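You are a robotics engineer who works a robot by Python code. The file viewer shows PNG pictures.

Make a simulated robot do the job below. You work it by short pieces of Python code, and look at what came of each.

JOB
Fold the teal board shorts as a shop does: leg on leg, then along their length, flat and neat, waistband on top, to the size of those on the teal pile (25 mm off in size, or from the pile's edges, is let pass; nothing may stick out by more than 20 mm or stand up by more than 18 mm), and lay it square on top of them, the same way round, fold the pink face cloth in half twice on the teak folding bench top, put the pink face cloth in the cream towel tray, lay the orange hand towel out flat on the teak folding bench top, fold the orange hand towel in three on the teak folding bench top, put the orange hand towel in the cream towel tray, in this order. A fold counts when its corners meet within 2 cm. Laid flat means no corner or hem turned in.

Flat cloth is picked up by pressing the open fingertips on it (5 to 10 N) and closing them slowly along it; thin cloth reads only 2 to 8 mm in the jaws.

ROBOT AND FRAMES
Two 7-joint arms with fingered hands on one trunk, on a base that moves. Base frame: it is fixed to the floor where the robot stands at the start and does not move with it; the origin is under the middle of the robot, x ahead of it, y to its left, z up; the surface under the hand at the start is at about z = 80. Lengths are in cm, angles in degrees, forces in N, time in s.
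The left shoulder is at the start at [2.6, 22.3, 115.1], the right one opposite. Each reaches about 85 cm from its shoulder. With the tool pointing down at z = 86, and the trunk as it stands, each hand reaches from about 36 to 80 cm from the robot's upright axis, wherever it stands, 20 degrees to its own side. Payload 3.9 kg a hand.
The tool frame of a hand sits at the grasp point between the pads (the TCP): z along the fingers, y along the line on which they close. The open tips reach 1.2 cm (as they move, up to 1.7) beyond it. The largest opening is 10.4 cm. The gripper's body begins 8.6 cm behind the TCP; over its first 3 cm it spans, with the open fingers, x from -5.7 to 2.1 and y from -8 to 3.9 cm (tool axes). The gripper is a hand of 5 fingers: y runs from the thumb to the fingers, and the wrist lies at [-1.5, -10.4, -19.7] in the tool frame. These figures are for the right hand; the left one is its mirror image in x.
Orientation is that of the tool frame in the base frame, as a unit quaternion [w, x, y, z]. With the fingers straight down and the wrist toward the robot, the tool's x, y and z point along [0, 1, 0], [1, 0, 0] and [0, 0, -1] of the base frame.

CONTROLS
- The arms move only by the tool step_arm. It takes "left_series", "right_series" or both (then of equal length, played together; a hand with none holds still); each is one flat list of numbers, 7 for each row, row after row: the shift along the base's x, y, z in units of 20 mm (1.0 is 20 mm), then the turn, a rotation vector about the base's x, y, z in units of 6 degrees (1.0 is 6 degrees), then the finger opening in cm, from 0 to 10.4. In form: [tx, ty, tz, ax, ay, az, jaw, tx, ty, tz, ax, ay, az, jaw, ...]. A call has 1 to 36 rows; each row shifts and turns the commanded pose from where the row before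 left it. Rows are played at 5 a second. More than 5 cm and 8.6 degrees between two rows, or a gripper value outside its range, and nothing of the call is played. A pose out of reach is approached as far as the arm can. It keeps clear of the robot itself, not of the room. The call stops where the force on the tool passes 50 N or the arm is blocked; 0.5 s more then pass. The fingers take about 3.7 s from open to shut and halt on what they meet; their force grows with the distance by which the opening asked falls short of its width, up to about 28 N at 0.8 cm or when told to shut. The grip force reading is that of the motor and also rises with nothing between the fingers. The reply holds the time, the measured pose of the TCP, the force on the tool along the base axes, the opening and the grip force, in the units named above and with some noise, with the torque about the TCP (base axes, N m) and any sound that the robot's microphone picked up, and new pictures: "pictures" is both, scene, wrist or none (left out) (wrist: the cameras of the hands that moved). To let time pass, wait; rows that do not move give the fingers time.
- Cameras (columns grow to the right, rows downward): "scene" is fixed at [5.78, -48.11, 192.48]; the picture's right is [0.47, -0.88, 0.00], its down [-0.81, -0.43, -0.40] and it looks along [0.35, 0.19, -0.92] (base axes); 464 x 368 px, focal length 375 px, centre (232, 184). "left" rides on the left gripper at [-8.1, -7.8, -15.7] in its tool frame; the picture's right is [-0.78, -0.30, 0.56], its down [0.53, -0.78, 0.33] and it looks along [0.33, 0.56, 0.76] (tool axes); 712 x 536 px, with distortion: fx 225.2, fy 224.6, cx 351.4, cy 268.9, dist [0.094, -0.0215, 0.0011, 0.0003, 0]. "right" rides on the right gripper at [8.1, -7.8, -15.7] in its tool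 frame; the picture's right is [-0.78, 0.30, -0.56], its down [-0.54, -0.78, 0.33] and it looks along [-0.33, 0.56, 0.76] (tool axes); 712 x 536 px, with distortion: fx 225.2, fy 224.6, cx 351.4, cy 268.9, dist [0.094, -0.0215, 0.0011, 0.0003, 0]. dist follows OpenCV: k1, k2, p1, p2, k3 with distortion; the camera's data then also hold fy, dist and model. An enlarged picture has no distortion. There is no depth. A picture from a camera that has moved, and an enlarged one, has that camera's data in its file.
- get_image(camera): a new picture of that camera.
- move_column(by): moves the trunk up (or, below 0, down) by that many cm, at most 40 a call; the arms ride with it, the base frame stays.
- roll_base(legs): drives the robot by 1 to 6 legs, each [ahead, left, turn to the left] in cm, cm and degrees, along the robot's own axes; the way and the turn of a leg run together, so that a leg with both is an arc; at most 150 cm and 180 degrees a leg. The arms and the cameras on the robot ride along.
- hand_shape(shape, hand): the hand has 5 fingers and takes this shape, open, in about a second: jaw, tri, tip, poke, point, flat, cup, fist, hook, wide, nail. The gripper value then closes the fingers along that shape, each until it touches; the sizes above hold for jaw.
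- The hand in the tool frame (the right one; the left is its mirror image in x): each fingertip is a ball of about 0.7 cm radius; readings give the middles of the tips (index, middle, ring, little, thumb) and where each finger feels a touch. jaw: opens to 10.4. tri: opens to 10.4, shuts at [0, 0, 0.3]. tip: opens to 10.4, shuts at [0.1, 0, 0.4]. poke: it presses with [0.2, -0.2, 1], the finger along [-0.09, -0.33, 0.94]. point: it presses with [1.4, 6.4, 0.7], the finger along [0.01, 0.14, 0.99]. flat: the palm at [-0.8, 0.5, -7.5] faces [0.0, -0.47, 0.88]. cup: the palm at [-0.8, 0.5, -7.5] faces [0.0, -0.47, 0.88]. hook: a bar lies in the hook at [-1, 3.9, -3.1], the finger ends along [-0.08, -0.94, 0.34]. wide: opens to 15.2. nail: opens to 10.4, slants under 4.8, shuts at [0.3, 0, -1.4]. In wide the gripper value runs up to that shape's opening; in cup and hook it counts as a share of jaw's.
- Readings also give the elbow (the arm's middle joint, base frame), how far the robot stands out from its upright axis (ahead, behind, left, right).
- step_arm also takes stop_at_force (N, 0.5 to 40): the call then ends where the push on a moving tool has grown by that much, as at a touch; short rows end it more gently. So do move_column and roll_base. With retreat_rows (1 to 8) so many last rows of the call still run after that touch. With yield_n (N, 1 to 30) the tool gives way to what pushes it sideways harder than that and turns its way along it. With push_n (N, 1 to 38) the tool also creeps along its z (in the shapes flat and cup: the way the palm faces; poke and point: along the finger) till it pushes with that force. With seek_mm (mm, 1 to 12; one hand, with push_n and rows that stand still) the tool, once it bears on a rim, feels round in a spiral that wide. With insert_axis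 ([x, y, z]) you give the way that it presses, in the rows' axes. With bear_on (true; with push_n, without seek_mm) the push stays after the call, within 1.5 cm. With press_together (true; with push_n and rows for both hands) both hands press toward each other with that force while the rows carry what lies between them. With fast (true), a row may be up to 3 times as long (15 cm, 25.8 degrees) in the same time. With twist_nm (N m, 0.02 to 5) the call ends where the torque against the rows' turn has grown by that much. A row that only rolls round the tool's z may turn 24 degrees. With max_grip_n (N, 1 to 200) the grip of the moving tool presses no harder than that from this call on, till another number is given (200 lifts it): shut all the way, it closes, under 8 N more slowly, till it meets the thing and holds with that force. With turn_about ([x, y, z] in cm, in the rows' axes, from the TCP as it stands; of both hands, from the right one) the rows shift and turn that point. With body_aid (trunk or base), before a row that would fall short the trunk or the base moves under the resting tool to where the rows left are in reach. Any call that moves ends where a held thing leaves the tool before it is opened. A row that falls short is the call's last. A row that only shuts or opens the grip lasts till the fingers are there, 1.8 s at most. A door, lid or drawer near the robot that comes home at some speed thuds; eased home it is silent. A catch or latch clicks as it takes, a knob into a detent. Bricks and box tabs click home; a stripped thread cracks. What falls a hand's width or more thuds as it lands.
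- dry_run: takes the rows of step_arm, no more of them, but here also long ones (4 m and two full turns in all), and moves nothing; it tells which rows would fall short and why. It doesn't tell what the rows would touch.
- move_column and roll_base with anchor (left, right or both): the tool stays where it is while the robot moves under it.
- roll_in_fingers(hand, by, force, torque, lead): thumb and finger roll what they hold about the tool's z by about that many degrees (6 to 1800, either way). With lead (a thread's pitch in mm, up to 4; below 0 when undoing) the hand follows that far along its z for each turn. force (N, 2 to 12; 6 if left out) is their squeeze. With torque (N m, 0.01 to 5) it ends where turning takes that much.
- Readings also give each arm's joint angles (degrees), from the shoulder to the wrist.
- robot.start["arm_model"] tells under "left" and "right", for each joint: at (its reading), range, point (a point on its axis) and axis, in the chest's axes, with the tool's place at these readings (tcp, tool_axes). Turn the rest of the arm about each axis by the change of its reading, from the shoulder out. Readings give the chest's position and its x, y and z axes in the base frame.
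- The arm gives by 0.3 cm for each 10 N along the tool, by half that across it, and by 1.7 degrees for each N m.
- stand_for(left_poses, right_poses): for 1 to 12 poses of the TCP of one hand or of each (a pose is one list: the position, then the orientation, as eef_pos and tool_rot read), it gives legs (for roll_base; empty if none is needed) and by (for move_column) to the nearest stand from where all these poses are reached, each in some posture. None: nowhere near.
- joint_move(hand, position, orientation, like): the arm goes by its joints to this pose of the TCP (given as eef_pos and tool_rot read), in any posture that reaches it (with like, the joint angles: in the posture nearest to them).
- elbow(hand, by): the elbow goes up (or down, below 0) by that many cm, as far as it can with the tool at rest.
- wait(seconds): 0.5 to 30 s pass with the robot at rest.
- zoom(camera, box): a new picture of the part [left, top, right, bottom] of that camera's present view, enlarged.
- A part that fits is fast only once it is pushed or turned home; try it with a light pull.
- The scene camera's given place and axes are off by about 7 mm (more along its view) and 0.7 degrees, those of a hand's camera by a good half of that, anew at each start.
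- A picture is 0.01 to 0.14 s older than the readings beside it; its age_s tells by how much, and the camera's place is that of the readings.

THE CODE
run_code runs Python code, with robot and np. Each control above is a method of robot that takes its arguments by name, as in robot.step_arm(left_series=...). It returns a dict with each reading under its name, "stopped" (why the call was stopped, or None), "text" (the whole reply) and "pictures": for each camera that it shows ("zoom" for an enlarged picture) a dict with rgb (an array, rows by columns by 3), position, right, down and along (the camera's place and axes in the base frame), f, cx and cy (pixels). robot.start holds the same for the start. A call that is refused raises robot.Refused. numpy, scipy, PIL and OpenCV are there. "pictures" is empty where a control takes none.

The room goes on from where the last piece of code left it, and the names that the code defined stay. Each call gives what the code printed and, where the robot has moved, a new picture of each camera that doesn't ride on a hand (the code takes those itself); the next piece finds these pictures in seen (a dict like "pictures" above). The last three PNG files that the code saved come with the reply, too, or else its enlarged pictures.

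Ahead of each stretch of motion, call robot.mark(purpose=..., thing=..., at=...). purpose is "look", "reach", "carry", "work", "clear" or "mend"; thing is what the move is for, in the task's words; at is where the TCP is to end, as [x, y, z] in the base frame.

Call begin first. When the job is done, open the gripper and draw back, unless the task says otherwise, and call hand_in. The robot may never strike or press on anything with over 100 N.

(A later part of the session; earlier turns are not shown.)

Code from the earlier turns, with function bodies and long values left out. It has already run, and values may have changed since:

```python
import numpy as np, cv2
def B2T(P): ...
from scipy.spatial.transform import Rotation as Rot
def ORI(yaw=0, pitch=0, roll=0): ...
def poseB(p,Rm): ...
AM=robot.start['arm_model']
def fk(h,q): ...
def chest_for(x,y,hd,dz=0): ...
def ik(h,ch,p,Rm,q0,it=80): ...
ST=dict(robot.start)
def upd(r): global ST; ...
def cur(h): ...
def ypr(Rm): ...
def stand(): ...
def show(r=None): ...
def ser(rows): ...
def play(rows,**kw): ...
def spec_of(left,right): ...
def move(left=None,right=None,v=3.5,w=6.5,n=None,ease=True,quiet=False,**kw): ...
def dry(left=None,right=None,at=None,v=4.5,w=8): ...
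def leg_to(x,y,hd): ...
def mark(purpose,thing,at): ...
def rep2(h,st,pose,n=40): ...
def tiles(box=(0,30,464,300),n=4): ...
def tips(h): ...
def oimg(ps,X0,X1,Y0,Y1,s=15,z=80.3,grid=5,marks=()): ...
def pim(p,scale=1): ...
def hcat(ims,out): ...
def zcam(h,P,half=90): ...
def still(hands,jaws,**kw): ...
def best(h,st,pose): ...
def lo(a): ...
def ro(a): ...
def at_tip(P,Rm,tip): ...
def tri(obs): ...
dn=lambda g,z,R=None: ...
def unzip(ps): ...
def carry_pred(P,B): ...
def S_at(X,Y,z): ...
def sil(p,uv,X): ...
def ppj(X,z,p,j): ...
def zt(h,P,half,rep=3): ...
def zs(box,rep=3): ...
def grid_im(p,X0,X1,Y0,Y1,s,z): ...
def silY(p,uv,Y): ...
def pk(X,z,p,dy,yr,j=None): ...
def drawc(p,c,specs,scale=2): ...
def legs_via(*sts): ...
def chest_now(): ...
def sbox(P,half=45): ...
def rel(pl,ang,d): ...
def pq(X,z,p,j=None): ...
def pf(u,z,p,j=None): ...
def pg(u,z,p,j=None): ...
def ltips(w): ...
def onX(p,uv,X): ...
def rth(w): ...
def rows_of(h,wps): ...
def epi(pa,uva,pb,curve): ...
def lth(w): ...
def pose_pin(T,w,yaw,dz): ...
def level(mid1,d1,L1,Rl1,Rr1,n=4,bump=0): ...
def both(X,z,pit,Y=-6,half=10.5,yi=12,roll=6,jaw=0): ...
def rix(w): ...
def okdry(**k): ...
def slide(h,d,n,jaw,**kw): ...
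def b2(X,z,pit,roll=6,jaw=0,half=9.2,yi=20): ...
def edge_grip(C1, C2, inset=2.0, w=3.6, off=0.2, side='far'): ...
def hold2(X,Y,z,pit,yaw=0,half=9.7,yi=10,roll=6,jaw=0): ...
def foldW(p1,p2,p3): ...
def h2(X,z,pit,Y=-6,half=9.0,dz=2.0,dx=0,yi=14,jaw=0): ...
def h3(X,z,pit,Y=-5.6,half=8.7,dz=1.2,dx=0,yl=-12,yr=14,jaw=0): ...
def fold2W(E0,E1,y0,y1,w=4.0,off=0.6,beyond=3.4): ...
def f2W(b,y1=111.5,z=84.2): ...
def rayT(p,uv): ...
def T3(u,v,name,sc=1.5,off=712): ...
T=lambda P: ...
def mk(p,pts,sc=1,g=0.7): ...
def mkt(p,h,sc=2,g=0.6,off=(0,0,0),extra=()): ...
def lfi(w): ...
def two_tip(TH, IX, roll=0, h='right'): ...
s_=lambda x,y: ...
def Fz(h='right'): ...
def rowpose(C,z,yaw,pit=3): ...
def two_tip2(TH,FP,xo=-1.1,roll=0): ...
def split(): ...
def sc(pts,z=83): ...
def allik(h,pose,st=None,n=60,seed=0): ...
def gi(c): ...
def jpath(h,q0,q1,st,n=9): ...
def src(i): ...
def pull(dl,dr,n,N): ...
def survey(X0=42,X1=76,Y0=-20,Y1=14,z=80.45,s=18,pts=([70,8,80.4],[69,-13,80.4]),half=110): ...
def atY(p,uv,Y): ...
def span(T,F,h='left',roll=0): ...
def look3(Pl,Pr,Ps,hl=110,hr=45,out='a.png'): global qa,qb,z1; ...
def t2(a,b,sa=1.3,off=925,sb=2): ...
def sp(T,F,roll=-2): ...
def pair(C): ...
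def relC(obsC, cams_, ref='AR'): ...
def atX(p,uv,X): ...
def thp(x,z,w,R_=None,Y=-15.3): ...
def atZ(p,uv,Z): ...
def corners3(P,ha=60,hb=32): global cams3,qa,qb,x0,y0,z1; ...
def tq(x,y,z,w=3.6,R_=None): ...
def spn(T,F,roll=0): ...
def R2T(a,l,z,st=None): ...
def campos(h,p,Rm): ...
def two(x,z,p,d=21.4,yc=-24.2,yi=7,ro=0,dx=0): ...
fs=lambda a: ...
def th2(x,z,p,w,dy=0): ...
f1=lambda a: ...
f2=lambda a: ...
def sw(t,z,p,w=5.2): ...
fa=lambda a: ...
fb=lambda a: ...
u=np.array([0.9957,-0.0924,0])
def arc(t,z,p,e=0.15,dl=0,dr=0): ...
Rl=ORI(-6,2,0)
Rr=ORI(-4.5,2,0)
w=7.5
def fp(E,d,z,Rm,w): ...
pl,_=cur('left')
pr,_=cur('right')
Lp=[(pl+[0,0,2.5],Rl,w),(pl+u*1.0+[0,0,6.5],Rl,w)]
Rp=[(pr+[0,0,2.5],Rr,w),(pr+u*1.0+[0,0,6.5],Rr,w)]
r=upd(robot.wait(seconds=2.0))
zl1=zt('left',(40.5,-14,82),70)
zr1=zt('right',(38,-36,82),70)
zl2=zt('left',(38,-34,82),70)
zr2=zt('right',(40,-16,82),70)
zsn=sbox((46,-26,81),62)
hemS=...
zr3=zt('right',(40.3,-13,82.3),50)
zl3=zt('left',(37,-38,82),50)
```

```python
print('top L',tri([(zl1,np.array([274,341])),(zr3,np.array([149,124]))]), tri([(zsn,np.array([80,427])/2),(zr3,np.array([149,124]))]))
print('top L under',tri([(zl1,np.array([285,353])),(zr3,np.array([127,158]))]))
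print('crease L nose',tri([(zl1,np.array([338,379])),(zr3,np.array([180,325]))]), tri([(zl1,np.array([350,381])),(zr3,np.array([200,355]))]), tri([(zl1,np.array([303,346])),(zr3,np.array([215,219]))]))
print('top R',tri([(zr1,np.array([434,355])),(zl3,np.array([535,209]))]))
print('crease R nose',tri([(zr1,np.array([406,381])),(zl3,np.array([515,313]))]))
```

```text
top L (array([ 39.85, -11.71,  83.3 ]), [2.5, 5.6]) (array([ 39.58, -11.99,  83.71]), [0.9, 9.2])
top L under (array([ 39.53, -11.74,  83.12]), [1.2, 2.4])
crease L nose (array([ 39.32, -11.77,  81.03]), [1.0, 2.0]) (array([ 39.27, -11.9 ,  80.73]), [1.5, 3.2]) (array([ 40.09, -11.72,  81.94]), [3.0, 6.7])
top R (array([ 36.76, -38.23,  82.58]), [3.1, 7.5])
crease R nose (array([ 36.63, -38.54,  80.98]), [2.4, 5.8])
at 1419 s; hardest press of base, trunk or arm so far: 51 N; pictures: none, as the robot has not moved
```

```python
print([atZ(zl1,uv,80.7).round(2) for uv in [(352,381),(400,350),(470,295),(540,240),(712,140)]])
Rl=ORI(-5,2,0); w=7.5
EL=np.array([39.45,-12.85,0])
Lp=[fp(EL,1.9,84.6,Rl,w),fp(EL,1.3,83.5,Rl,w),fp(EL,0.45,82.9,Rl,w)]
print(np.round([a[0] for a in Lp],1))
mark('work','orange hand towel',Lp[-1][0])
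if okdry(left=Lp):
    r=move(left=Lp,v=1.1,w=4)
    print(tips('left').round(2))
    zl1=zt('left',(39.8,-13,82),60); zr3=zt('right',(40.3,-13,82.3),50)
    hcat([mk(zl1,[],1,.6),mk(zr3,[],1,.6)],'a.png')
```

```text
[array([ 39.22, -11.93,  80.7 ]), array([ 39.14, -13.3 ,  80.7 ]), array([ 39.23, -15.33,  80.7 ]), array([ 39.31, -17.29,  80.7 ]), array([ 38.86, -21.34,  80.7 ])]
[[ 36.9 -12.6  84.8]
 [ 36.3 -12.6  83.7]
 [ 35.5 -12.5  83.1]]
stopped: None
t 1420.8 stand [ -2.16 -23.49  -0.1 ] chest z 125.12
left [ 35.42 -12.51  83.12] ypr [-5.1  1.9 -0.2] w 7.68 gf 0.0 F [-0.1 -0.8 -0.4] elb [ 15.  19. 105.] q [ 38  42 -77 120   8 -75  75]
right [ 34.25 -35.52  88.52] ypr [-4.1  1.9  0.1] w 7.46 gf 0.1 F [ 0.9  0.5 -0.4] elb [ 13. -64. 101.] q [ 28  35 -60 128   5 -94  69]
[[ 39.74 -13.46  82.89]
 [ 39.97 -11.89  82.86]
 [ 40.13 -10.11  83.26]
 [ 40.34  -8.69  84.62]
 [ 30.87 -11.93  82.68]]
at 1421 s; hardest press of base, trunk or arm so far: 51 N; pictures: scene, a.png
```

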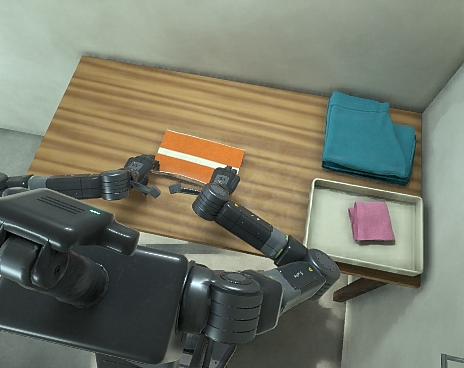

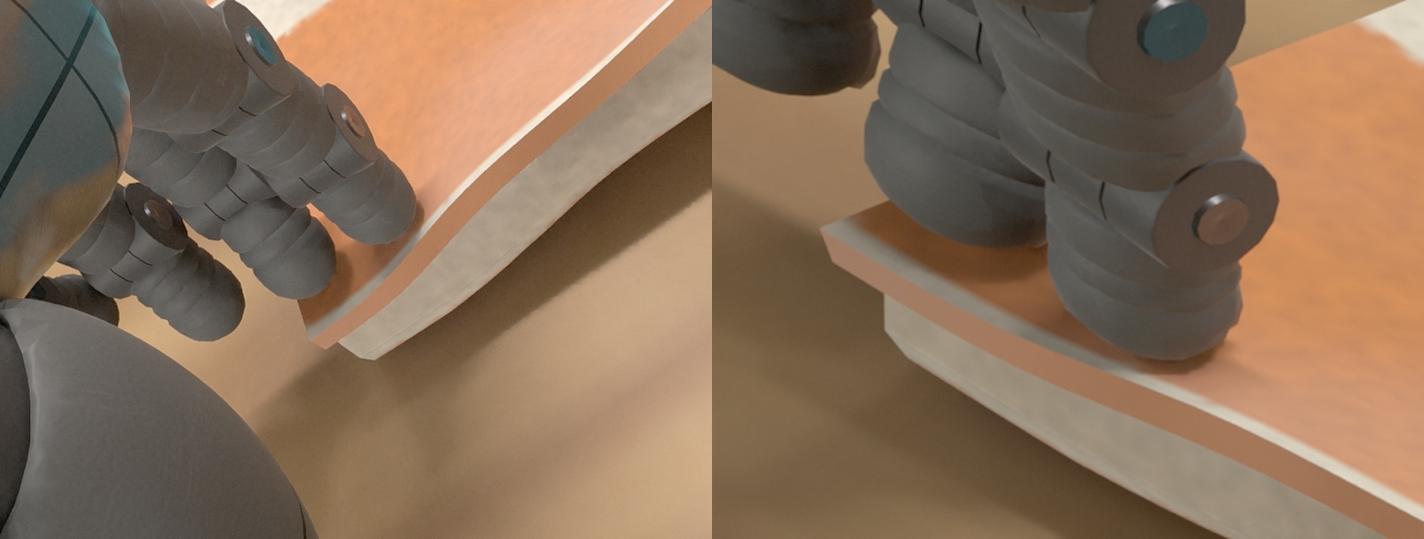

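```python
pl,_=cur('left')
mark('work','orange hand towel',pl+[-0.3,0,-1.35])
r=move(left=[(pl-u*0.3+[0,0,-1.35],Rl,w)],n=4,ease=False,stop_at_force=6)
r=still(['left'],[w]*3,); print(B2T(ST['left_ft_force']).round(1),tips('left').round(2))
zl0=zt('left',(39.8,-13,82),60,1); zr0=zt('right',(40.3,-13,82.3),50,1)
pl,_=cur('left')
Lp=[(pl+[0,0,2.5],Rl,w),(pl+u*2.0+[0,-0.8,6.5],Rl,w)]
mark('clear','orange hand towel',Lp[-1][0])
r=move(left=Lp,v=1.6)
r=upd(robot.wait(seconds=2.0))
zl1=zt('left',(39.8,-13,82),60); zr3=zt('right',(40.3,-13,82.3),50)
hcat([mk(zl0,[],1,.6),mk(zr0,[],1,.6)],'a.png')
hcat([mk(zl1,[],1,.6),mk(zr3,[],1,.6)],'b.png'); zsn=sbox((46,-26,81),62); mk(zsn,[],2,.7).save('c.png')
```

```text
stopped: None
t 1422.0 stand [ -2.16 -23.49  -0.1 ] chest z 125.12
left [ 35.16 -12.5   81.82] ypr [-4.6  2.5 -0.2] w 7.71 gf 0.0 F [ 0.7 -0.8  1.1] elb [ 15.  19. 105.] q [ 37  41 -79 118   5 -74  77]
right [ 34.26 -35.53  88.52] ypr [-4.1  1.9  0.1] w 7.46 gf 0.1 F [ 1.1  0.5 -0.3] elb [ 13. -64. 101.] q [ 28  35 -60 128   5 -94  69]
[ 0.7 -1.1  1. ] [[ 39.61 -13.38  81.63]
 [ 39.66 -11.87  81.58]
 [ 39.81 -10.09  81.99]
 [ 39.98  -8.67  83.35]
 [ 30.56 -11.99  81.32]]
stopped: None
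t 1424.5 stand [ -2.16 -23.49  -0.1 ] chest z 125.12
left [ 37.15 -13.46  88.3 ] ypr [-5.1  1.8  0.3] w 7.62 gf 0.1 F [-0.1 -1.  -0.8] elb [ 17.  18. 106.] q [ 44  40 -74 123  16 -82  72]
right [ 34.27 -35.52  88.51] ypr [-4.1  1.9  0.1] w 7.46 gf 0.0 F [ 1.   0.2 -0.2] elb [ 13. -64. 101.] q [ 28  35 -60 128   5 -94  69]
at 1427 s; hardest press of base, trunk or arm so far: 51 N; pictures: scene, a.png, b.png, c.png
```

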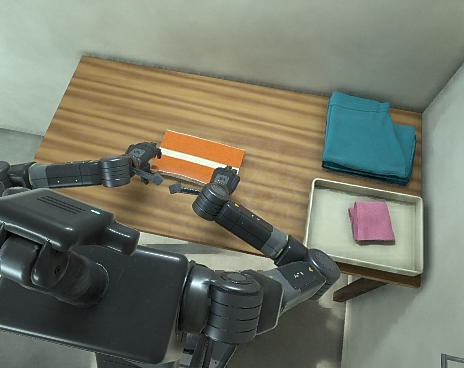

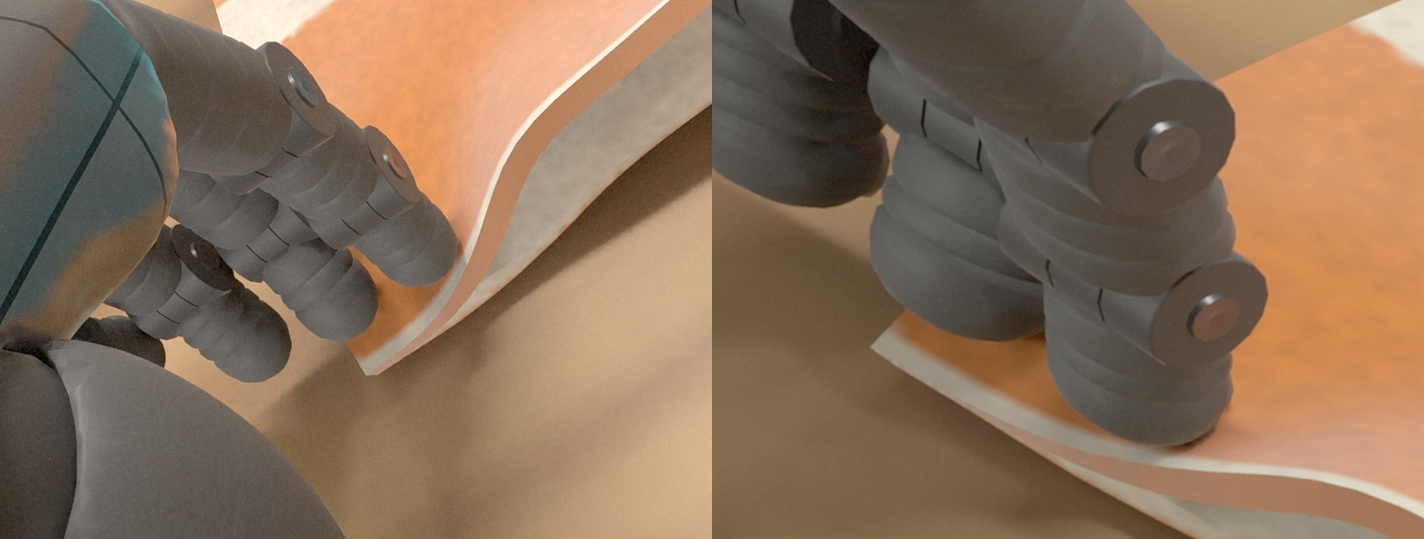

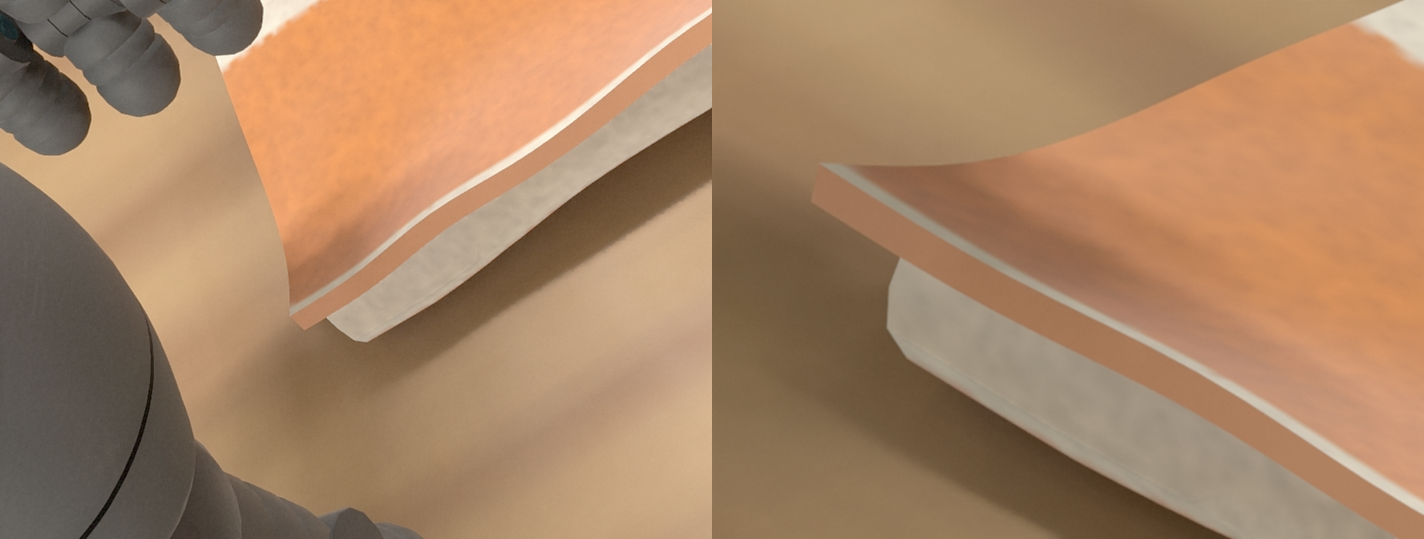

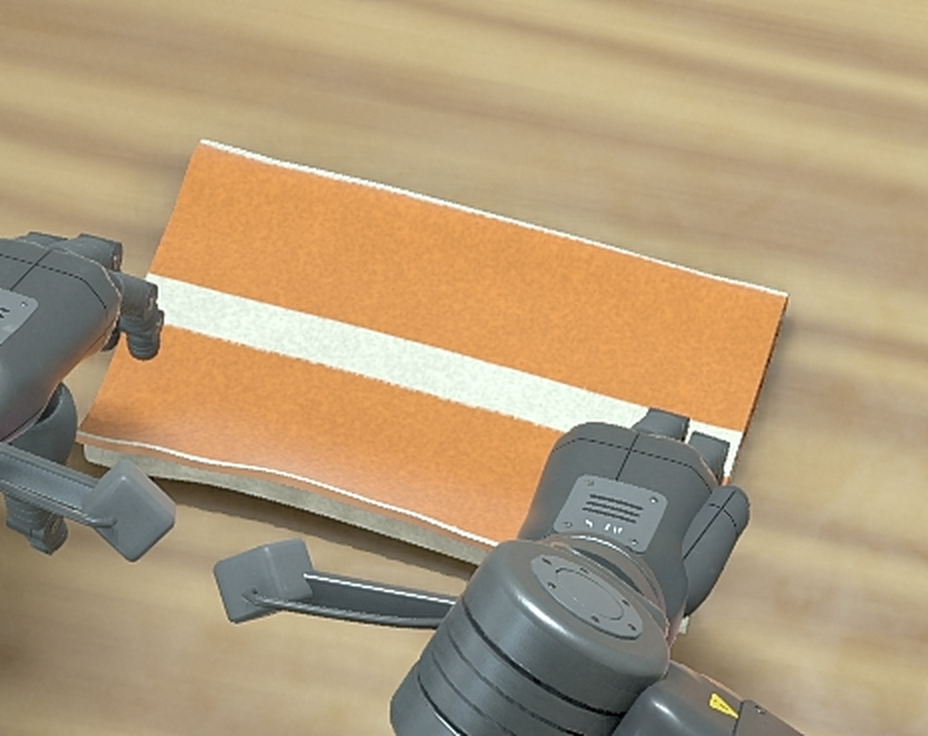

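```python
print('top L',tri([(zl1,np.array([290,315])),(zr3,np.array([107,163]))]),'under',tri([(zl1,np.array([305,330])),(zr3,np.array([99,202]))]))
print('nose',tri([(zl1,np.array([355,340])),(zr3,np.array([176,328]))]))
o=oimg([zsn],33,60,-45,-7,s=24,z=81.6,grid=5); o.save('a.png')
print(atZ(zsn,(201/2,140/2),81.6).round(2),atZ(zsn,(787/2,296/2),81.8).round(2))
pk=sbox((34,-80,83),55); mk(pk,[],2,.8).save('b.png')
oimg([pk],18,50,-100,-60,s=22,z=82.5,grid=5).save('c.png')
```

```text
top L (array([ 39.52, -11.57,  82.92]), [1.3, 2.4]) under (array([ 39.29, -11.56,  82.55]), [1.7, 3.3])
nose (array([ 39.32, -11.75,  80.96]), [1.8, 3.5])
[ 55.61 -12.47  81.6 ] [ 53.04 -40.32  81.8 ]
at 1427 s; hardest press of base, trunk or arm so far: 51 N; pictures: a.png, b.png, c.png
```

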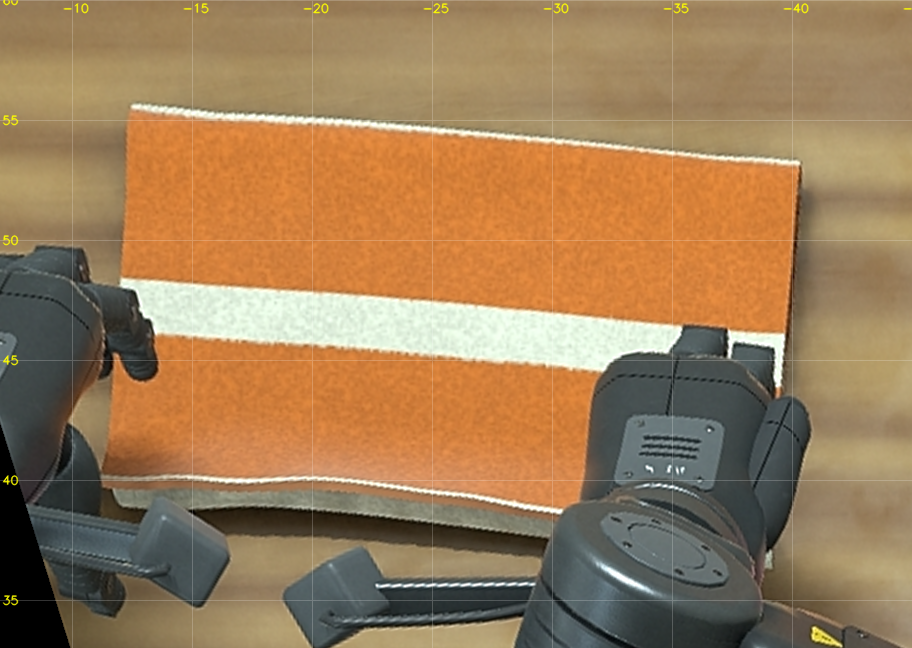

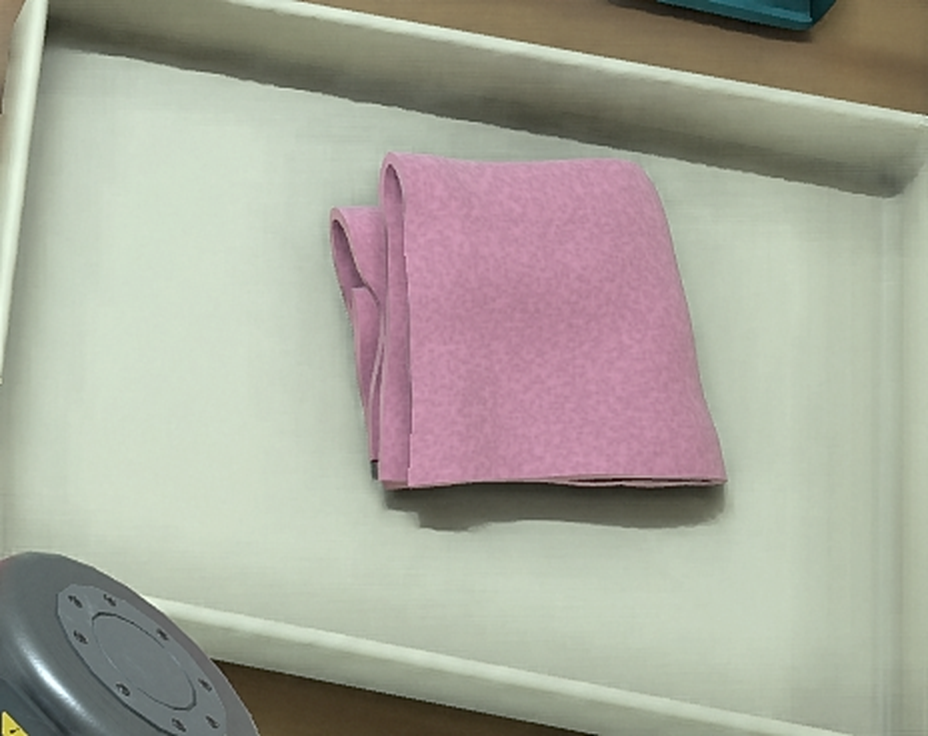

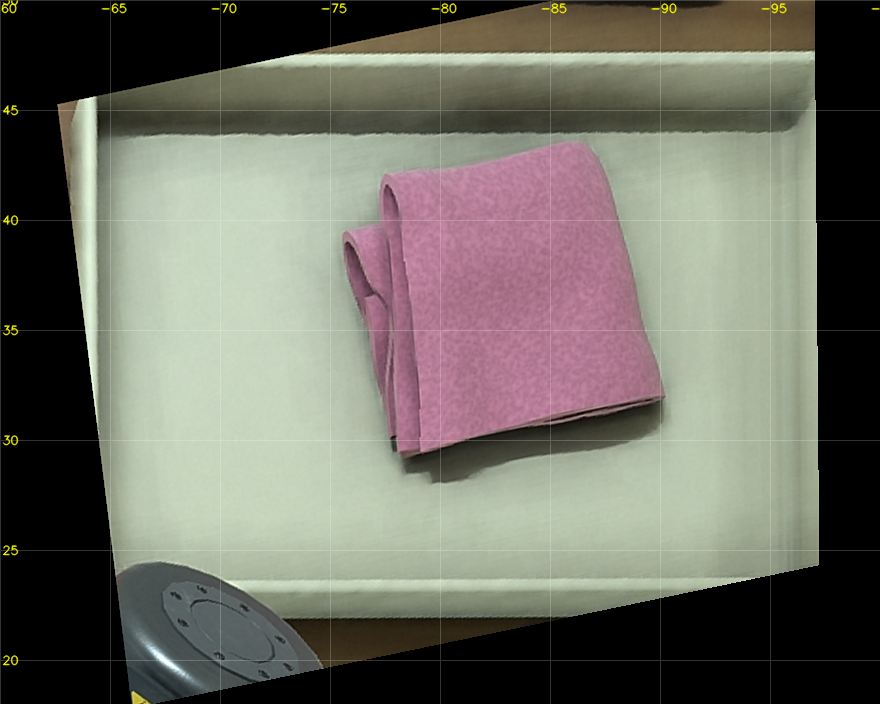

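```python
def segd(A,B,C,D,n=25):
    a=np.linspace(A,B,n); c=np.linspace(C,D,n); return np.linalg.norm(a[:,None]-c[None],axis=2).min()
RAIL=(np.array([-36,-92.5,105.]),np.array([0.5,-92.5,105.]))
def clear(pts):
    S_,E_,W_=pts[1],pts[3],pts[5]
    a=np.vstack([np.linspace(S_,E_,12),np.linspace(E_,W_,12)]); rad=np.r_[np.full(12,7.5),np.linspace(7,4.5,12)]
    c=np.linspace(*RAIL,40); rail=(np.linalg.norm(a[:,None]-c[None],axis=2).min(1)-rad-1).min()
    wall=(a[:,1]+99-rad).min()
    top=np.where(a[:,1]<-57,86,80); dx=np.maximum(20-a[:,0],0); dz=np.maximum(a[:,2]-top,0)
    ben=(np.hypot(dx,dz)-rad).min()
    return round(rail,1),round(wall,1),round(ben,1)
def manifold(h,pose,st,q0=None,n=14):
    ch=chest_for(*st); rg=np.array(AM[h]['range']); out=[]
    base=np.array(ST[h+'_joint angles']) if q0 is None else np.array(q0)
    for q2 in np.linspace(0,80,n):
        q=base.copy(); q[1]=q2; q[2]=-20-q2
        q,e,pts=ik(h,ch,*pose,q,it=80)
        if e<.1: out.append((q.round().astype(int).tolist(),int(np.minimum(q-rg[:,0],rg[:,1]-q).min()),pts[3].round().tolist(),clear(pts)))
    return out
q=np.array(ST['right_joint angles']); _,_,pts=ik('right',chest_for(*stand(),9.9),*cur('right'),q); print(pts.round(1), clear(pts))
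for st in [(-26,-45,-25,5),(-22,-42,-25,5),(-30,-48,-20,5),(-22,-40,-35,5)]:
    print(st)
    for h,Y in (('left',-69.3),('right',-89.7)):
        m=manifold(h,((29.5,Y,88),ORI(-18,40,0)),st,n=5)
        for a in m: print('  ',h,a)
```

```text
[[  0.8 -38.7 125. ]
 [  0.8 -45.7 125. ]
 [  4.1 -51.5 117.9]
 [ 13.  -63.9 100.6]
 [ 17.2 -55.1 102. ]
 [ 23.1 -36.3 107.9]
 [ 26.6 -36.5 103.6]] (np.float64(23.0), np.float64(27.6), np.float64(8.7))
(-26, -45, -25, 5)
   left ([31, 3, -48, 85, -45, -61, 68], 25, [1.0, -33.0, 92.0], (np.float64(28.1), np.float64(33.0), np.float64(9.7)))
   left ([41, 9, -62, 85, -37, -69, 78], 32, [6.0, -31.0, 95.0], (np.float64(28.1), np.float64(33.0), np.float64(9.6)))
   left ([48, 12, -72, 85, -31, -73, 85], 35, [9.0, -31.0, 97.0], (np.float64(28.2), np.float64(33.0), np.float64(9.6)))
   left ([54, 14, -81, 86, -25, -77, 91], 36, [11.0, -31.0, 100.0], (np.float64(28.2), np.float64(33.0), np.float64(9.7)))
   left ([60, 14, -89, 85, -20, -79, 97], 35, [13.0, -32.0, 102.0], (np.float64(28.2), np.float64(33.0), np.float64(9.7)))
   right ([34, 18, -29, 78, -7, -26, 37], 41, [-21.0, -82.0, 94.0], (np.float64(5.9), np.float64(9.1), np.float64(10.4)))
   right ([39, 25, -40, 78, -14, -27, 55], 47, [-21.0, -86.0, 96.0], (np.float64(2.3), np.float64(5.8), np.float64(10.4)))
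   right ([43, 29, -51, 78, -18, -29, 69], 51, [-21.0, -88.0, 99.0], (np.float64(-0.6), np.float64(3.5), np.float64(10.4)))
   right ([48, 32, -59, 78, -20, -31, 78], 54, [-20.0, -89.0, 100.0], (np.float64(-2.9), np.float64(2.0), np.float64(10.4)))
   right ([51, 33, -66, 78, -22, -32, 85], 56, [-20.0, -90.0, 102.0], (np.float64(-4.7), np.float64(1.0), np.float64(10.4)))
(-22, -42, -25, 5)
   left ([32, -1, -54, 84, -47, -67, 71], 21, [4.0, -32.0, 92.0], (np.float64(28.2), np.float64(33.0), np.float64(9.6)))
   left ([41, 4, -67, 84, -38, -74, 79], 27, [9.0, -31.0, 95.0], (np.float64(28.1), np.float64(33.0), np.float64(9.4)))
   left ([48, 7, -76, 84, -32, -79, 86], 29, [12.0, -31.0, 97.0], (np.float64(28.2), np.float64(33.0), np.float64(9.4)))
   left ([54, 8, -84, 84, -26, -82, 92], 30, [14.0, -32.0, 99.0], (np.float64(28.1), np.float64(33.0), np.float64(9.5)))
   left ([60, 8, -92, 84, -20, -85, 98], 30, [16.0, -32.0, 102.0], (np.float64(28.2), np.float64(33.0), np.float64(9.5)))
   right ([29, 24, -26, 84, 0, -25, 33], 47, [-21.0, -81.0, 94.0], (np.float64(6.6), np.float64(9.8), np.float64(10.4)))
   right ([34, 31, -38, 84, -10, -26, 53], 54, [-21.0, -85.0, 96.0], (np.float64(3.1), np.float64(6.8), np.float64(10.4)))
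   right ([40, 36, -49, 84, -16, -27, 69], 59, [-21.0, -87.0, 99.0], (np.float64(-0.4), np.float64(4.3), np.float64(10.4)))
   right ([45, 39, -58, 84, -20, -29, 80], 60, [-20.0, -89.0, 101.0], (np.float64(-3.1), np.float64(2.8), np.float64(10.4)))
   right ([49, 41, -65, 84, -23, -31, 88], 60, [-20.0, -90.0, 103.0], (np.float64(-5.0), np.float64(1.7), np.float64(10.4)))
(-30, -48, -20, 5)
   left ([33, 1, -44, 80, -42, -52, 64], 24, [-3.0, -35.0, 92.0], (np.float64(28.1), np.float64(33.0), np.float64(9.7)))
   left ([42, 8, -60, 81, -35, -60, 76], 31, [2.0, -32.0, 95.0], (np.float64(28.2), np.float64(33.0), np.float64(9.7)))
   left ([49, 11, -71, 80, -29, -64, 84], 34, [4.0, -32.0, 98.0], (np.float64(28.2), np.float64(33.0), np.float64(9.7)))
   left ([55, 13, -79, 80, -25, -67, 90], 35, [6.0, -32.0, 100.0], (np.float64(28.1), np.float64(33.0), np.float64(9.7)))
   left ([61, 14, -88, 80, -20, -69, 96], 36, [8.0, -32.0, 103.0], (np.float64(28.2), np.float64(33.0), np.float64(9.7)))
   right ([34, 17, -26, 76, -14, -28, 42], 39, [-21.0, -84.0, 94.0], (np.float64(4.2), np.float64(7.5), np.float64(10.4)))
   right ([39, 23, -39, 76, -19, -30, 59], 46, [-21.0, -88.0, 96.0], (np.float64(0.8), np.float64(4.0), np.float64(10.4)))
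   right ([44, 28, -50, 76, -21, -33, 72], 50, [-20.0, -90.0, 99.0], (np.float64(-2.3), np.float64(1.5), np.float64(10.4)))
   right ([49, 31, -59, 76, -22, -34, 81], 53, [-20.0, -92.0, 100.0], (np.float64(-4.5), np.float64(-0.0), np.float64(10.4)))
   right ([53, 33, -67, 76, -22, -36, 88], 55, [-19.0, -93.0, 102.0], (np.float64(-6.2), np.float64(-1.1), np.float64(10.4)))
(-22, -40, -35, 5)
   left ([31, 5, -50, 88, -47, -72, 72], 28, [8.0, -32.0, 92.0], (np.float64(28.2), np.float64(33.0), np.float64(9.4)))
   left ([40, 11, -63, 88, -39, -80, 81], 33, [12.0, -31.0, 94.0], (np.float64(28.1), np.float64(33.0), np.float64(8.9)))
   left ([47, 14, -72, 88, -32, -85, 87], 30, [15.0, -32.0, 97.0], (np.float64(28.2), np.float64(33.0), np.float64(9.2)))
   left ([53, 15, -81, 88, -25, -88, 93], 27, [17.0, -32.0, 100.0], (np.float64(28.2), np.float64(33.0), np.float64(9.3)))
   left ([60, 16, -90, 88, -19, -91, 100], 24, [19.0, -33.0, 102.0], (np.float64(28.1), np.float64(33.0), np.float64(9.4)))
   right ([41, 17, -37, 70, 6, -19, 29], 40, [-20.0, -79.0, 96.0], (np.float64(6.6), np.float64(9.8), np.float64(10.4)))
   right ([45, 21, -47, 70, -3, -19, 47], 44, [-21.0, -81.0, 98.0], (np.float64(5.0), np.float64(9.8), np.float64(10.4)))
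   right ([48, 24, -54, 70, -10, -19, 60], 46, [-21.0, -82.0, 99.0], (np.float64(3.1), np.float64(9.0), np.float64(10.4)))
   right ([51, 25, -59, 70, -14, -20, 68], 48, [-21.0, -83.0, 100.0], (np.float64(1.8), np.float64(8.1), np.float64(10.4)))
   right ([52, 26, -62, 70, -16, -20, 74], 49, [-21.0, -84.0, 101.0], (np.float64(0.9), np.float64(7.6), np.float64(10.4)))
at 1427 s; hardest press of base, trunk or arm so far: 51 N; pictures: none, as the robot has not moved
```

```python
def elbow_circle(h,pose,st):
    ch=chest_for(*st); q0=np.array(ST[h+'_joint angles']); _,_,pts,_=fk(h,q0); pts=(ch[1]@pts.T).T+ch[0]
    S_=pts[1]; W_=pose[0]+pose[1]@np.array([-1.5 if h=='right' else 1.5,-10.4,-19.7]); return S_,W_,np.linalg.norm(W_-S_)
res=[]
for yaw in (-18,-26):
  for x in (-26,-20,-14,-8):
    for y in (-42,-36,-30,-24):
      for hd in (-15,-25,-35,-45):
        for dz in (2,):
            st=(x,y,hd,dz); ds=[]
            for h,Y in (('left',-69.3),('right',-89.7)):
                for X,Z,pt in ((29.5,88,40),(37,101,48)):
                    ds.append(elbow_circle(h,(np.array([X,Y,Z]),ORI(yaw,pt,0)),st)[2])
            if max(ds)>57.5: continue
            m=manifold('right',((29.5,-89.7,88),ORI(yaw,40,0)),st,n=4)
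            if len(m)<3: continue
            res.append((min(min(a[3]) for a in m),yaw,st,np.round(ds).tolist(),m[1][2],m[1][0]))
res.sort(key=lambda a:-a[0])
for a in res[:25]: print(a)
```

```text
(np.float64(9.3), -26, (-8, -24, -45, 2), [53.0, 50.0, 55.0, 56.0], [-17.0, -70.0, 101.0], [55, 33, -58, 65, 23, -9, 36])
(np.float64(8.9), -26, (-14, -24, -35, 2), [56.0, 55.0, 55.0, 57.0], [-18.0, -71.0, 100.0], [50, 37, -48, 65, 16, -12, 40])
(np.float64(8.6), -26, (-14, -30, -45, 2), [48.0, 46.0, 55.0, 57.0], [-19.0, -73.0, 98.0], [53, 23, -53, 66, 7, -17, 43])
(np.float64(8.5), -26, (-8, -24, -35, 2), [56.0, 53.0, 52.0, 53.0], [-18.0, -71.0, 99.0], [42, 46, -44, 77, 15, -13, 44])
(np.float64(8.2), -26, (-8, -30, -45, 2), [47.0, 44.0, 51.0, 52.0], [-19.0, -74.0, 97.0], [46, 33, -50, 79, 8, -19, 44])
(np.float64(6.3), -26, (-14, -30, -35, 2), [51.0, 49.0, 52.0, 53.0], [-19.0, -75.0, 97.0], [43, 35, -43, 78, 3, -22, 49])
(np.float64(6.0), -18, (-8, -30, -45, 2), [50.0, 47.0, 52.0, 54.0], [-19.0, -76.0, 101.0], [54, 37, -62, 75, 27, -8, 34])
(np.float64(5.5), -18, (-14, -30, -35, 2), [53.0, 51.0, 53.0, 54.0], [-20.0, -77.0, 100.0], [48, 40, -52, 74, 20, -11, 39])
(np.float64(5.4), -26, (-14, -36, -45, 2), [43.0, 40.0, 52.0, 54.0], [-20.0, -77.0, 96.0], [47, 22, -51, 78, -3, -26, 51])
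(np.float64(4.8), -18, (-8, -30, -35, 2), [52.0, 50.0, 49.0, 50.0], [-20.0, -78.0, 100.0], [40, 49, -47, 85, 17, -11, 43])
(np.float64(4.7), -26, (-8, -30, -35, 2), [50.0, 48.0, 48.0, 49.0], [-19.0, -76.0, 97.0], [34, 44, -39, 89, 2, -22, 52])
(np.float64(4.4), -26, (-20, -30, -25, 2), [56.0, 55.0, 52.0, 54.0], [-20.0, -76.0, 97.0], [40, 39, -37, 76, -2, -23, 53])
(np.float64(4.3), -18, (-14, -36, -45, 2), [45.0, 42.0, 52.0, 54.0], [-20.0, -79.0, 98.0], [51, 26, -57, 75, 12, -17, 41])
(np.float64(3.9), -26, (-8, -36, -45, 2), [42.0, 39.0, 47.0, 49.0], [-20.0, -78.0, 95.0], [41, 32, -49, 90, -2, -28, 51])
(np.float64(3.4), -26, (-20, -36, -35, 2), [48.0, 47.0, 53.0, 55.0], [-20.0, -79.0, 96.0], [46, 25, -46, 75, -7, -28, 54])
(np.float64(3.0), -18, (-8, -36, -45, 2), [44.0, 41.0, 48.0, 50.0], [-21.0, -80.0, 97.0], [45, 36, -54, 87, 12, -18, 42])
(np.float64(2.9), -26, (-20, -42, -45, 2), [39.0, 38.0, 53.0, 56.0], [-20.0, -80.0, 96.0], [50, 12, -55, 72, -13, -31, 57])
(np.float64(2.7), -18, (-20, -36, -35, 2), [49.0, 48.0, 53.0, 55.0], [-21.0, -80.0, 98.0], [49, 29, -50, 72, 7, -18, 44])
(np.float64(2.5), -18, (-14, -30, -25, 2), [56.0, 55.0, 49.0, 51.0], [-20.0, -79.0, 100.0], [33, 52, -37, 84, 10, -14, 49])
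(np.float64(2.3), -26, (-14, -30, -25, 2), [54.0, 53.0, 48.0, 49.0], [-20.0, -78.0, 97.0], [30, 47, -32, 88, -3, -24, 58])
(np.float64(2.2), -18, (-20, -42, -45, 2), [41.0, 39.0, 54.0, 56.0], [-21.0, -82.0, 97.0], [52, 15, -57, 70, 0, -22, 48])
(np.float64(2.0), -26, (-8, -30, -15, 2), [55.0, 53.0, 42.0, 42.0], [-19.0, -82.0, 105.0], [-6, 69, -12, 104, -26, -28, 97])
(np.float64(1.9), -18, (-8, -30, -25, 2), [55.0, 53.0, 46.0, 46.0], [-20.0, -79.0, 101.0], [20, 59, -29, 94, 3, -13, 59])
(np.float64(1.9), -26, (-26, -36, -25, 2), [53.0, 54.0, 54.0, 56.0], [-20.0, -79.0, 96.0], [45, 28, -40, 71, -10, -28, 57])
(np.float64(1.7), -26, (-8, -30, -25, 2), [53.0, 51.0, 45.0, 45.0], [-20.0, -78.0, 99.0], [18, 55, -26, 98, -7, -24, 66])
at 1427 s; hardest press of base, trunk or arm so far: 51 N; pictures: none, as the robot has not moved
```

```python
PSI=-20
def RG(th,psi=PSI): return Rot.from_euler('y',th,degrees=True).as_matrix()@ORI(psi,90,0)
print(ypr(RG(30)).round(1),ypr(RG(47)).round(1),ypr(RG(15)).round(1))
def fpose(F,Rm,w): return (*at_tip(F,Rm,lfi(w)),w)
def tpose(T,Rm,w): return (*at_tip(T,Rm,lth(w)),w)
def clampTF(T,F,psi=PSI):
    T=np.array(T,float);F=np.array(F,float); d=F-T; L=np.linalg.norm(d); w=L-1.49
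    th=np.degrees(np.arctan2(d[0],d[2]))-np.degrees(0.09/L); return tpose(T,RG(th,psi),w)
YC=-33.0; HS=9.5
def plan(h):
    s=1 if h=='left' else -1; F0=[44.15,-15.7,82.2] if h=='left' else [42.35,-34.6,82.2]; Y=YC+s*HS
    press=[fpose(F0,ORI(PSI-5.3,5,0),6.5)]
    sl=[fpose([20.8,Y,82.0],ORI(PSI,5,0),6.5)]
    pit=[fpose([20.8,Y,82.0],ORI(PSI,35,0),6.5),clampTF([16.6,Y,76.4],[20.8,Y,82.0]),clampTF([18.9,Y,77.6],[20.8,Y,82.0]),clampTF([19.05,Y,79.3],[20.75,Y,82.0]),clampTF([19.15,Y,80.2],[20.45,Y,82.0])]
    lift=[((22,Y,88),RG(34),0),((27,Y,101),RG(40),0)]
    return press,sl,pit,lift
PL,PR=plan('left'),plan('right')
for st in [(-24,-20,-15,-7),(-26,-20,-15,-7),(-22,-22,-12,-7)]:
    print(st,[np.round([elbow_circle(h,a[:2],(*st[:3],9.9+st[3]))[2] for a in sum(P,[])]).tolist() for h,P in (('left',PL),('right',PR))])
    print(okdry(left=sum(PL,[]),right=sum(PR,[]),at=st))
TL=[((36,-70,101),RG(42),0),((36,-70,95),RG(45),0),((29,-70,88),RG(46),0)]; TR=[((a[0][0],-89,a[0][2]),a[1],0) for a in TL]
for st in [(-11,-28,-40,-7),(-10,-30,-42,-7),(-12,-31,-38,-7)]:
    s2=(*st[:3],9.9+st[3])
    print(st,[np.round([elbow_circle(h,(np.array(a[0]),a[1]),s2)[2] for a in P]).tolist() for h,P in (('left',TL),('right',TR))], okdry(left=TL,right=TR,at=st))
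    for a in (TR[0],TR[-1]): print('   ',[(b[2],min(b[3])) for b in manifold('right',a[:2],s2,n=4)])
```

```text
[ -0.  60. -20.] [ -0.  43. -20.] [ -0.  75. -20.]
(-24, -20, -15, -7) [[49.0, 33.0, 35.0, 42.0, 46.0, 43.0, 41.0, 37.0, 30.0], [58.0, 37.0, 38.0, 43.0, 48.0, 44.0, 43.0, 39.0, 35.0]]
True
(-26, -20, -15, -7) [[51.0, 34.0, 36.0, 43.0, 47.0, 43.0, 42.0, 38.0, 32.0], [60.0, 38.0, 39.0, 44.0, 49.0, 46.0, 44.0, 41.0, 37.0]]
True
(-22, -22, -12, -7) [[48.0, 31.0, 34.0, 41.0, 45.0, 42.0, 40.0, 36.0, 29.0], [56.0, 34.0, 36.0, 42.0, 46.0, 43.0, 42.0, 38.0, 33.0]]
True
(-11, -28, -40, -7) [[52.0, 53.0, 55.0], [54.0, 56.0, 54.0]] True
    [([-14.0, -75.0, 104.0], np.float64(6.1)), ([-14.0, -76.0, 106.0], np.float64(5.7)), ([-15.0, -76.0, 106.0], np.float64(5.6)), ([-15.0, -77.0, 107.0], np.float64(5.6))]
    [([-20.0, -74.0, 99.0], np.float64(8.6)), ([-20.0, -74.0, 99.0], np.float64(8.6)), ([-20.0, -74.0, 99.0], np.float64(8.6)), ([-20.0, -74.0, 99.0], np.float64(8.6))]
(-10, -30, -42, -7) [[49.0, 50.0, 52.0], [53.0, 54.0, 52.0]] True
    [([-14.0, -76.0, 102.0], np.float64(5.7)), ([-15.0, -77.0, 105.0], np.float64(5.1)), ([-15.0, -78.0, 106.0], np.float64(4.9)), ([-15.0, -78.0, 106.0], np.float64(4.8))]
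    [([-20.0, -74.0, 98.0], np.float64(8.6)), ([-20.0, -75.0, 99.0], np.float64(8.5)), ([-20.0, -75.0, 99.0], np.float64(8.4)), ([-20.0, -75.0, 99.0], np.float64(8.3))]
(-12, -31, -38, -7) [[50.0, 51.0, 53.0], [52.0, 54.0, 52.0]] True
    [([-14.0, -77.0, 101.0], np.float64(5.3)), ([-15.0, -79.0, 104.0], np.float64(4.5)), ([-15.0, -79.0, 105.0], np.float64(4.2)), ([-15.0, -80.0, 106.0], np.float64(4.1))]
    [([-21.0, -75.0, 97.0], np.float64(8.7)), ([-21.0, -76.0, 98.0], np.float64(8.3)), ([-21.0, -77.0, 99.0], np.float64(8.1)), ([-21.0, -77.0, 99.0], np.float64(7.8))]
at 1427 s; hardest press of base, trunk or arm so far: 51 N; pictures: scene
```

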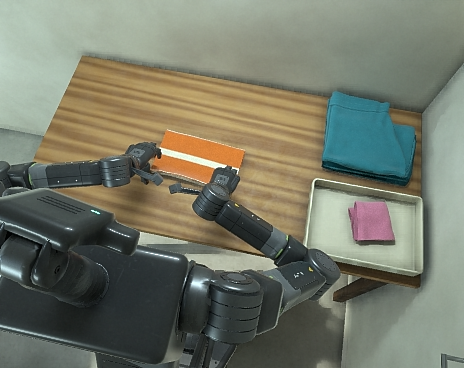

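```python
stP=(-22,-22,-12)
mark('reach','orange hand towel',PL[0][0][0])
r=upd(robot.roll_base(legs=[leg_to(*stP)],anchor='both')); show(r)
r=upd(robot.move_column(by=-7,anchor='both')); show(r)
zsn=sbox((46,-26,81),62); o=oimg([zsn],30,60,-47,-5,s=22,z=81.5,grid=5); o.save('a.png')
```

```text
stopped: None
t 1431.4 stand [-22.45 -22.25 -11.9 ] chest z 125.17
left [ 37.28 -13.33  88.19] ypr [-5.3  1.6 -0.1] w 7.62 gf 0.0 F [-0.2 -0.7 -0.5] elb [  9.  14. 110.] q [ 53  39 -67  91  29 -66  60]
right [ 34.47 -35.38  88.51] ypr [-4.1  2.2  0. ] w 7.46 gf 0.1 F [ 1.3  0.4 -0.2] elb [ -1. -54. 105.] q [ 51  11 -59  76  19 -69  47]
stopped: None
t 1433.2 stand [-22.44 -22.25 -11.9 ] chest z 118.2
left [ 37.31 -13.37  88.26] ypr [-5.3  1.6 -0.1] w 7.62 gf 0.0 F [ 0.1 -0.5 -0.6] elb [ 10.  15. 105.] q [ 60  42 -64  99  35 -75  59]
right [ 34.49 -35.44  88.59] ypr [-4.1  2.2  0. ] w 7.46 gf 0.1 F [ 1.3  0.2 -0.3] elb [  1. -55. 100.] q [ 57  12 -56  84  23 -80  46]
at 1433 s; hardest press of base, trunk or arm so far: 51 N; pictures: scene, a.png
```

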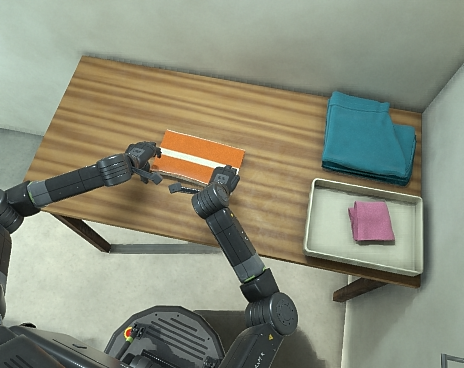

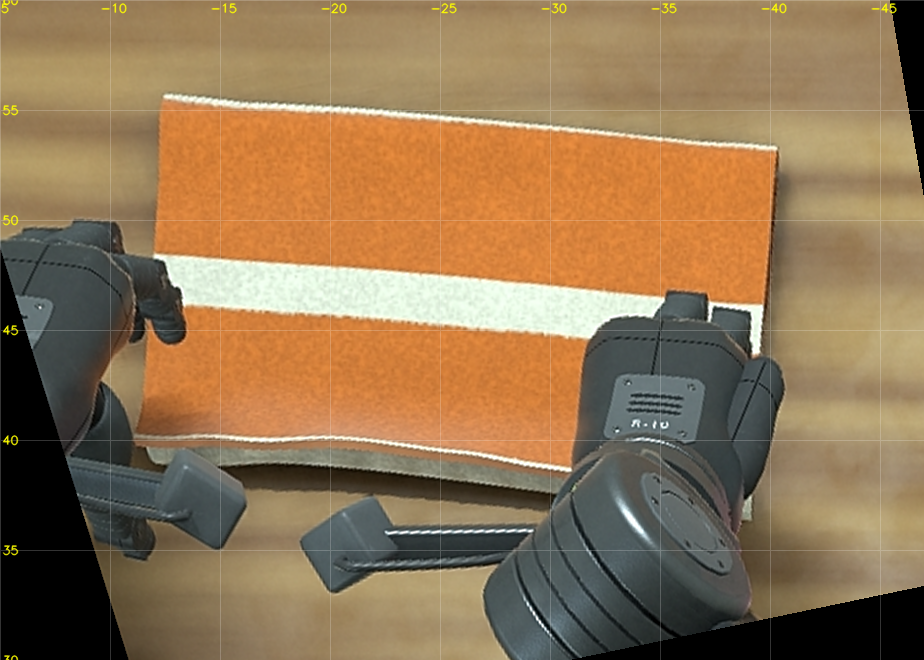

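```python
w=6.5
RP0=ORI(PSI-5.3,1.5,0)
FL=np.array([44.15,-15.7,82.15]); FR=np.array([42.35,-34.6,82.15])
Lp=[fpose(FL+[0,0,2.0],RP0,w),fpose(FL,RP0,w)]; Rp=[fpose(FR+[0,0,2.0],RP0,w),fpose(FR,RP0,w)]
print(campos('left',*Lp[-1][:2]).round(1),campos('right',*Rp[-1][:2]).round(1))
if okdry(left=Lp,right=Rp):
    mark('reach','orange hand towel',Lp[-1][0])
    r=move(left=Lp,right=Rp,v=1.3,w=4.5,quiet=True)
    r=still(['left','right'],[w]*5,push_n=3); show(r)
    print(tips('left').round(2)); print(tips('right').round(2))
    zl1=zt('left',(42,-16,82),90,2); zr1=zt('right',(40,-35,82),90,2)
    hcat([mk(zl1,[],1,.6),mk(zr1,[],1,.6)],'a.png')
```

```text
[ 29.7 -17.8  97.9] [ 34.8 -22.1  97.9]
stopped: None
t 1437.6 stand [-22.44 -22.25 -11.9 ] chest z 118.09
left [ 40.5  -14.02  81.92] ypr [-25.2   1.7   0.1] w 6.3 gf 0.1 F [-0.4 -0.3  1.9] elb [ 10.  14. 104.] q [ 58  40 -66  83  45 -53  32]
right [ 38.67 -32.94  82.14] ypr [-25.2   1.6  -0.1] w 6.46 gf 0.1 F [2.2 0.7 2.5] elb [  4. -48. 102.] q [ 61  -1 -66  58  16 -76  69]
[[ 43.83 -16.22  81.68]
 [ 44.63 -14.79  81.63]
 [ 45.35 -13.15  82.04]
 [ 45.76 -11.9   83.12]
 [ 36.82 -12.26  81.55]]
[[ 42.56 -34.07  81.85]
 [ 41.87 -35.65  81.86]
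 [ 41.15 -37.2   82.12]
 [ 40.67 -38.55  83.48]
 [ 35.12 -31.26  81.77]]
at 1438 s; hardest press of base, trunk or arm so far: 51 N; pictures: scene, a.png
```

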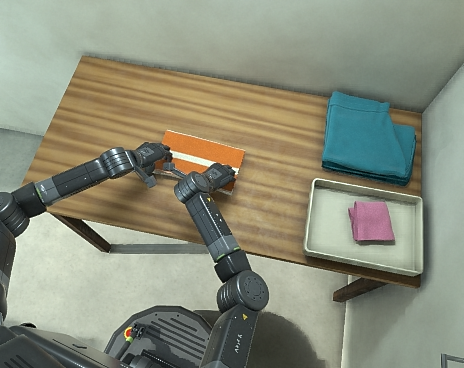

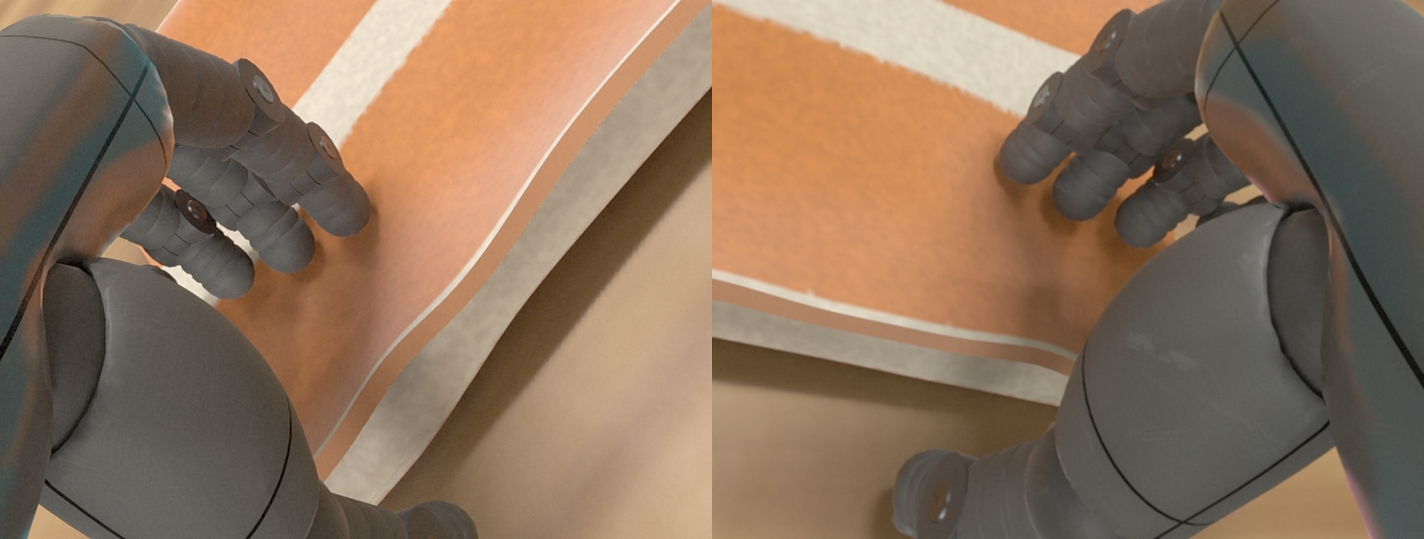

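```python
RP1=ORI(PSI,1.5,0)
def fnow(h): p,Rm=cur(h); return p+Rm@lfi(ST[h+'_grip_width'])
F0={h:fnow(h) for h in ('left','right')}; print(F0)
HS=float(np.linalg.norm((F0['left']-F0['right'])[:2])/2); YC=-33.0
F1={'left':np.array([20.9,YC+HS,F0['left'][2]]),'right':np.array([20.9,YC-HS,F0['right'][2]])}
def slp(h,s): 
    p=fpose(F0[h]*(1-s)+F1[h]*s,ORI(PSI-5.3*(1-s),1.6,0),w); p[0][2]=cur(h)[0][2]; return p
Lp=[slp('left',0.6)]; Rp=[slp('right',0.6)]
if okdry(left=Lp,right=Rp):
    mark('carry','orange hand towel: draw it to the bench edge to take it up',slp('left',1)[0])
    r=move(left=Lp,right=Rp,v=1.3,push_n=3.5)
    print(tips('left').round(2)); print(tips('right').round(2))
    c=(fnow('left')+fnow('right'))/2
    zl1=zt('left',fnow('left')+[-2,0,0],90,2); zr1=zt('right',fnow('right')+[-2,0,0],90,2)
    hcat([mk(zl1,[],1,.6),mk(zr1,[],1,.6)],'a.png'); zsn=sbox(c+[3,0,0],62); oimg([zsn],18,48,-50,-10,s=22,z=81.5,grid=5).save('b.png')
```

```text
{'left': array([ 43.99, -15.66,  81.66]), 'right': array([ 42.24, -34.62,  81.88])}
stopped: None
t 1440.8 stand [-22.44 -22.25 -11.9 ] chest z 118.09
left [ 26.57 -18.94  81.8 ] ypr [-22.    1.9   0.3] w 6.37 gf 0.0 F [ 2.  -0.   4.7] elb [  7.  15. 100.] q [ 47  42 -66 112  25 -71  57]
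right [ 25.84 -37.85  82.01] ypr [-22.1   1.9   0.1] w 6.46 gf 0.0 F [3.1 0.9 3.7] elb [ -4. -59.  97.] q [ 48  20 -66  99  13 -90  73]
[[ 30.02 -20.95  81.57]
 [ 30.54 -19.41  81.56]
 [ 31.31 -17.95  82.01]
 [ 31.8  -16.54  83.07]
 [ 22.81 -17.39  81.41]]
[[ 29.76 -38.85  81.74]
 [ 29.18 -40.39  81.75]
 [ 28.54 -41.91  82.16]
 [ 28.13 -43.35  83.36]
 [ 22.21 -36.36  81.62]]
at 1441 s; hardest press of base, trunk or arm so far: 51 N; pictures: scene, a.png, b.png
```

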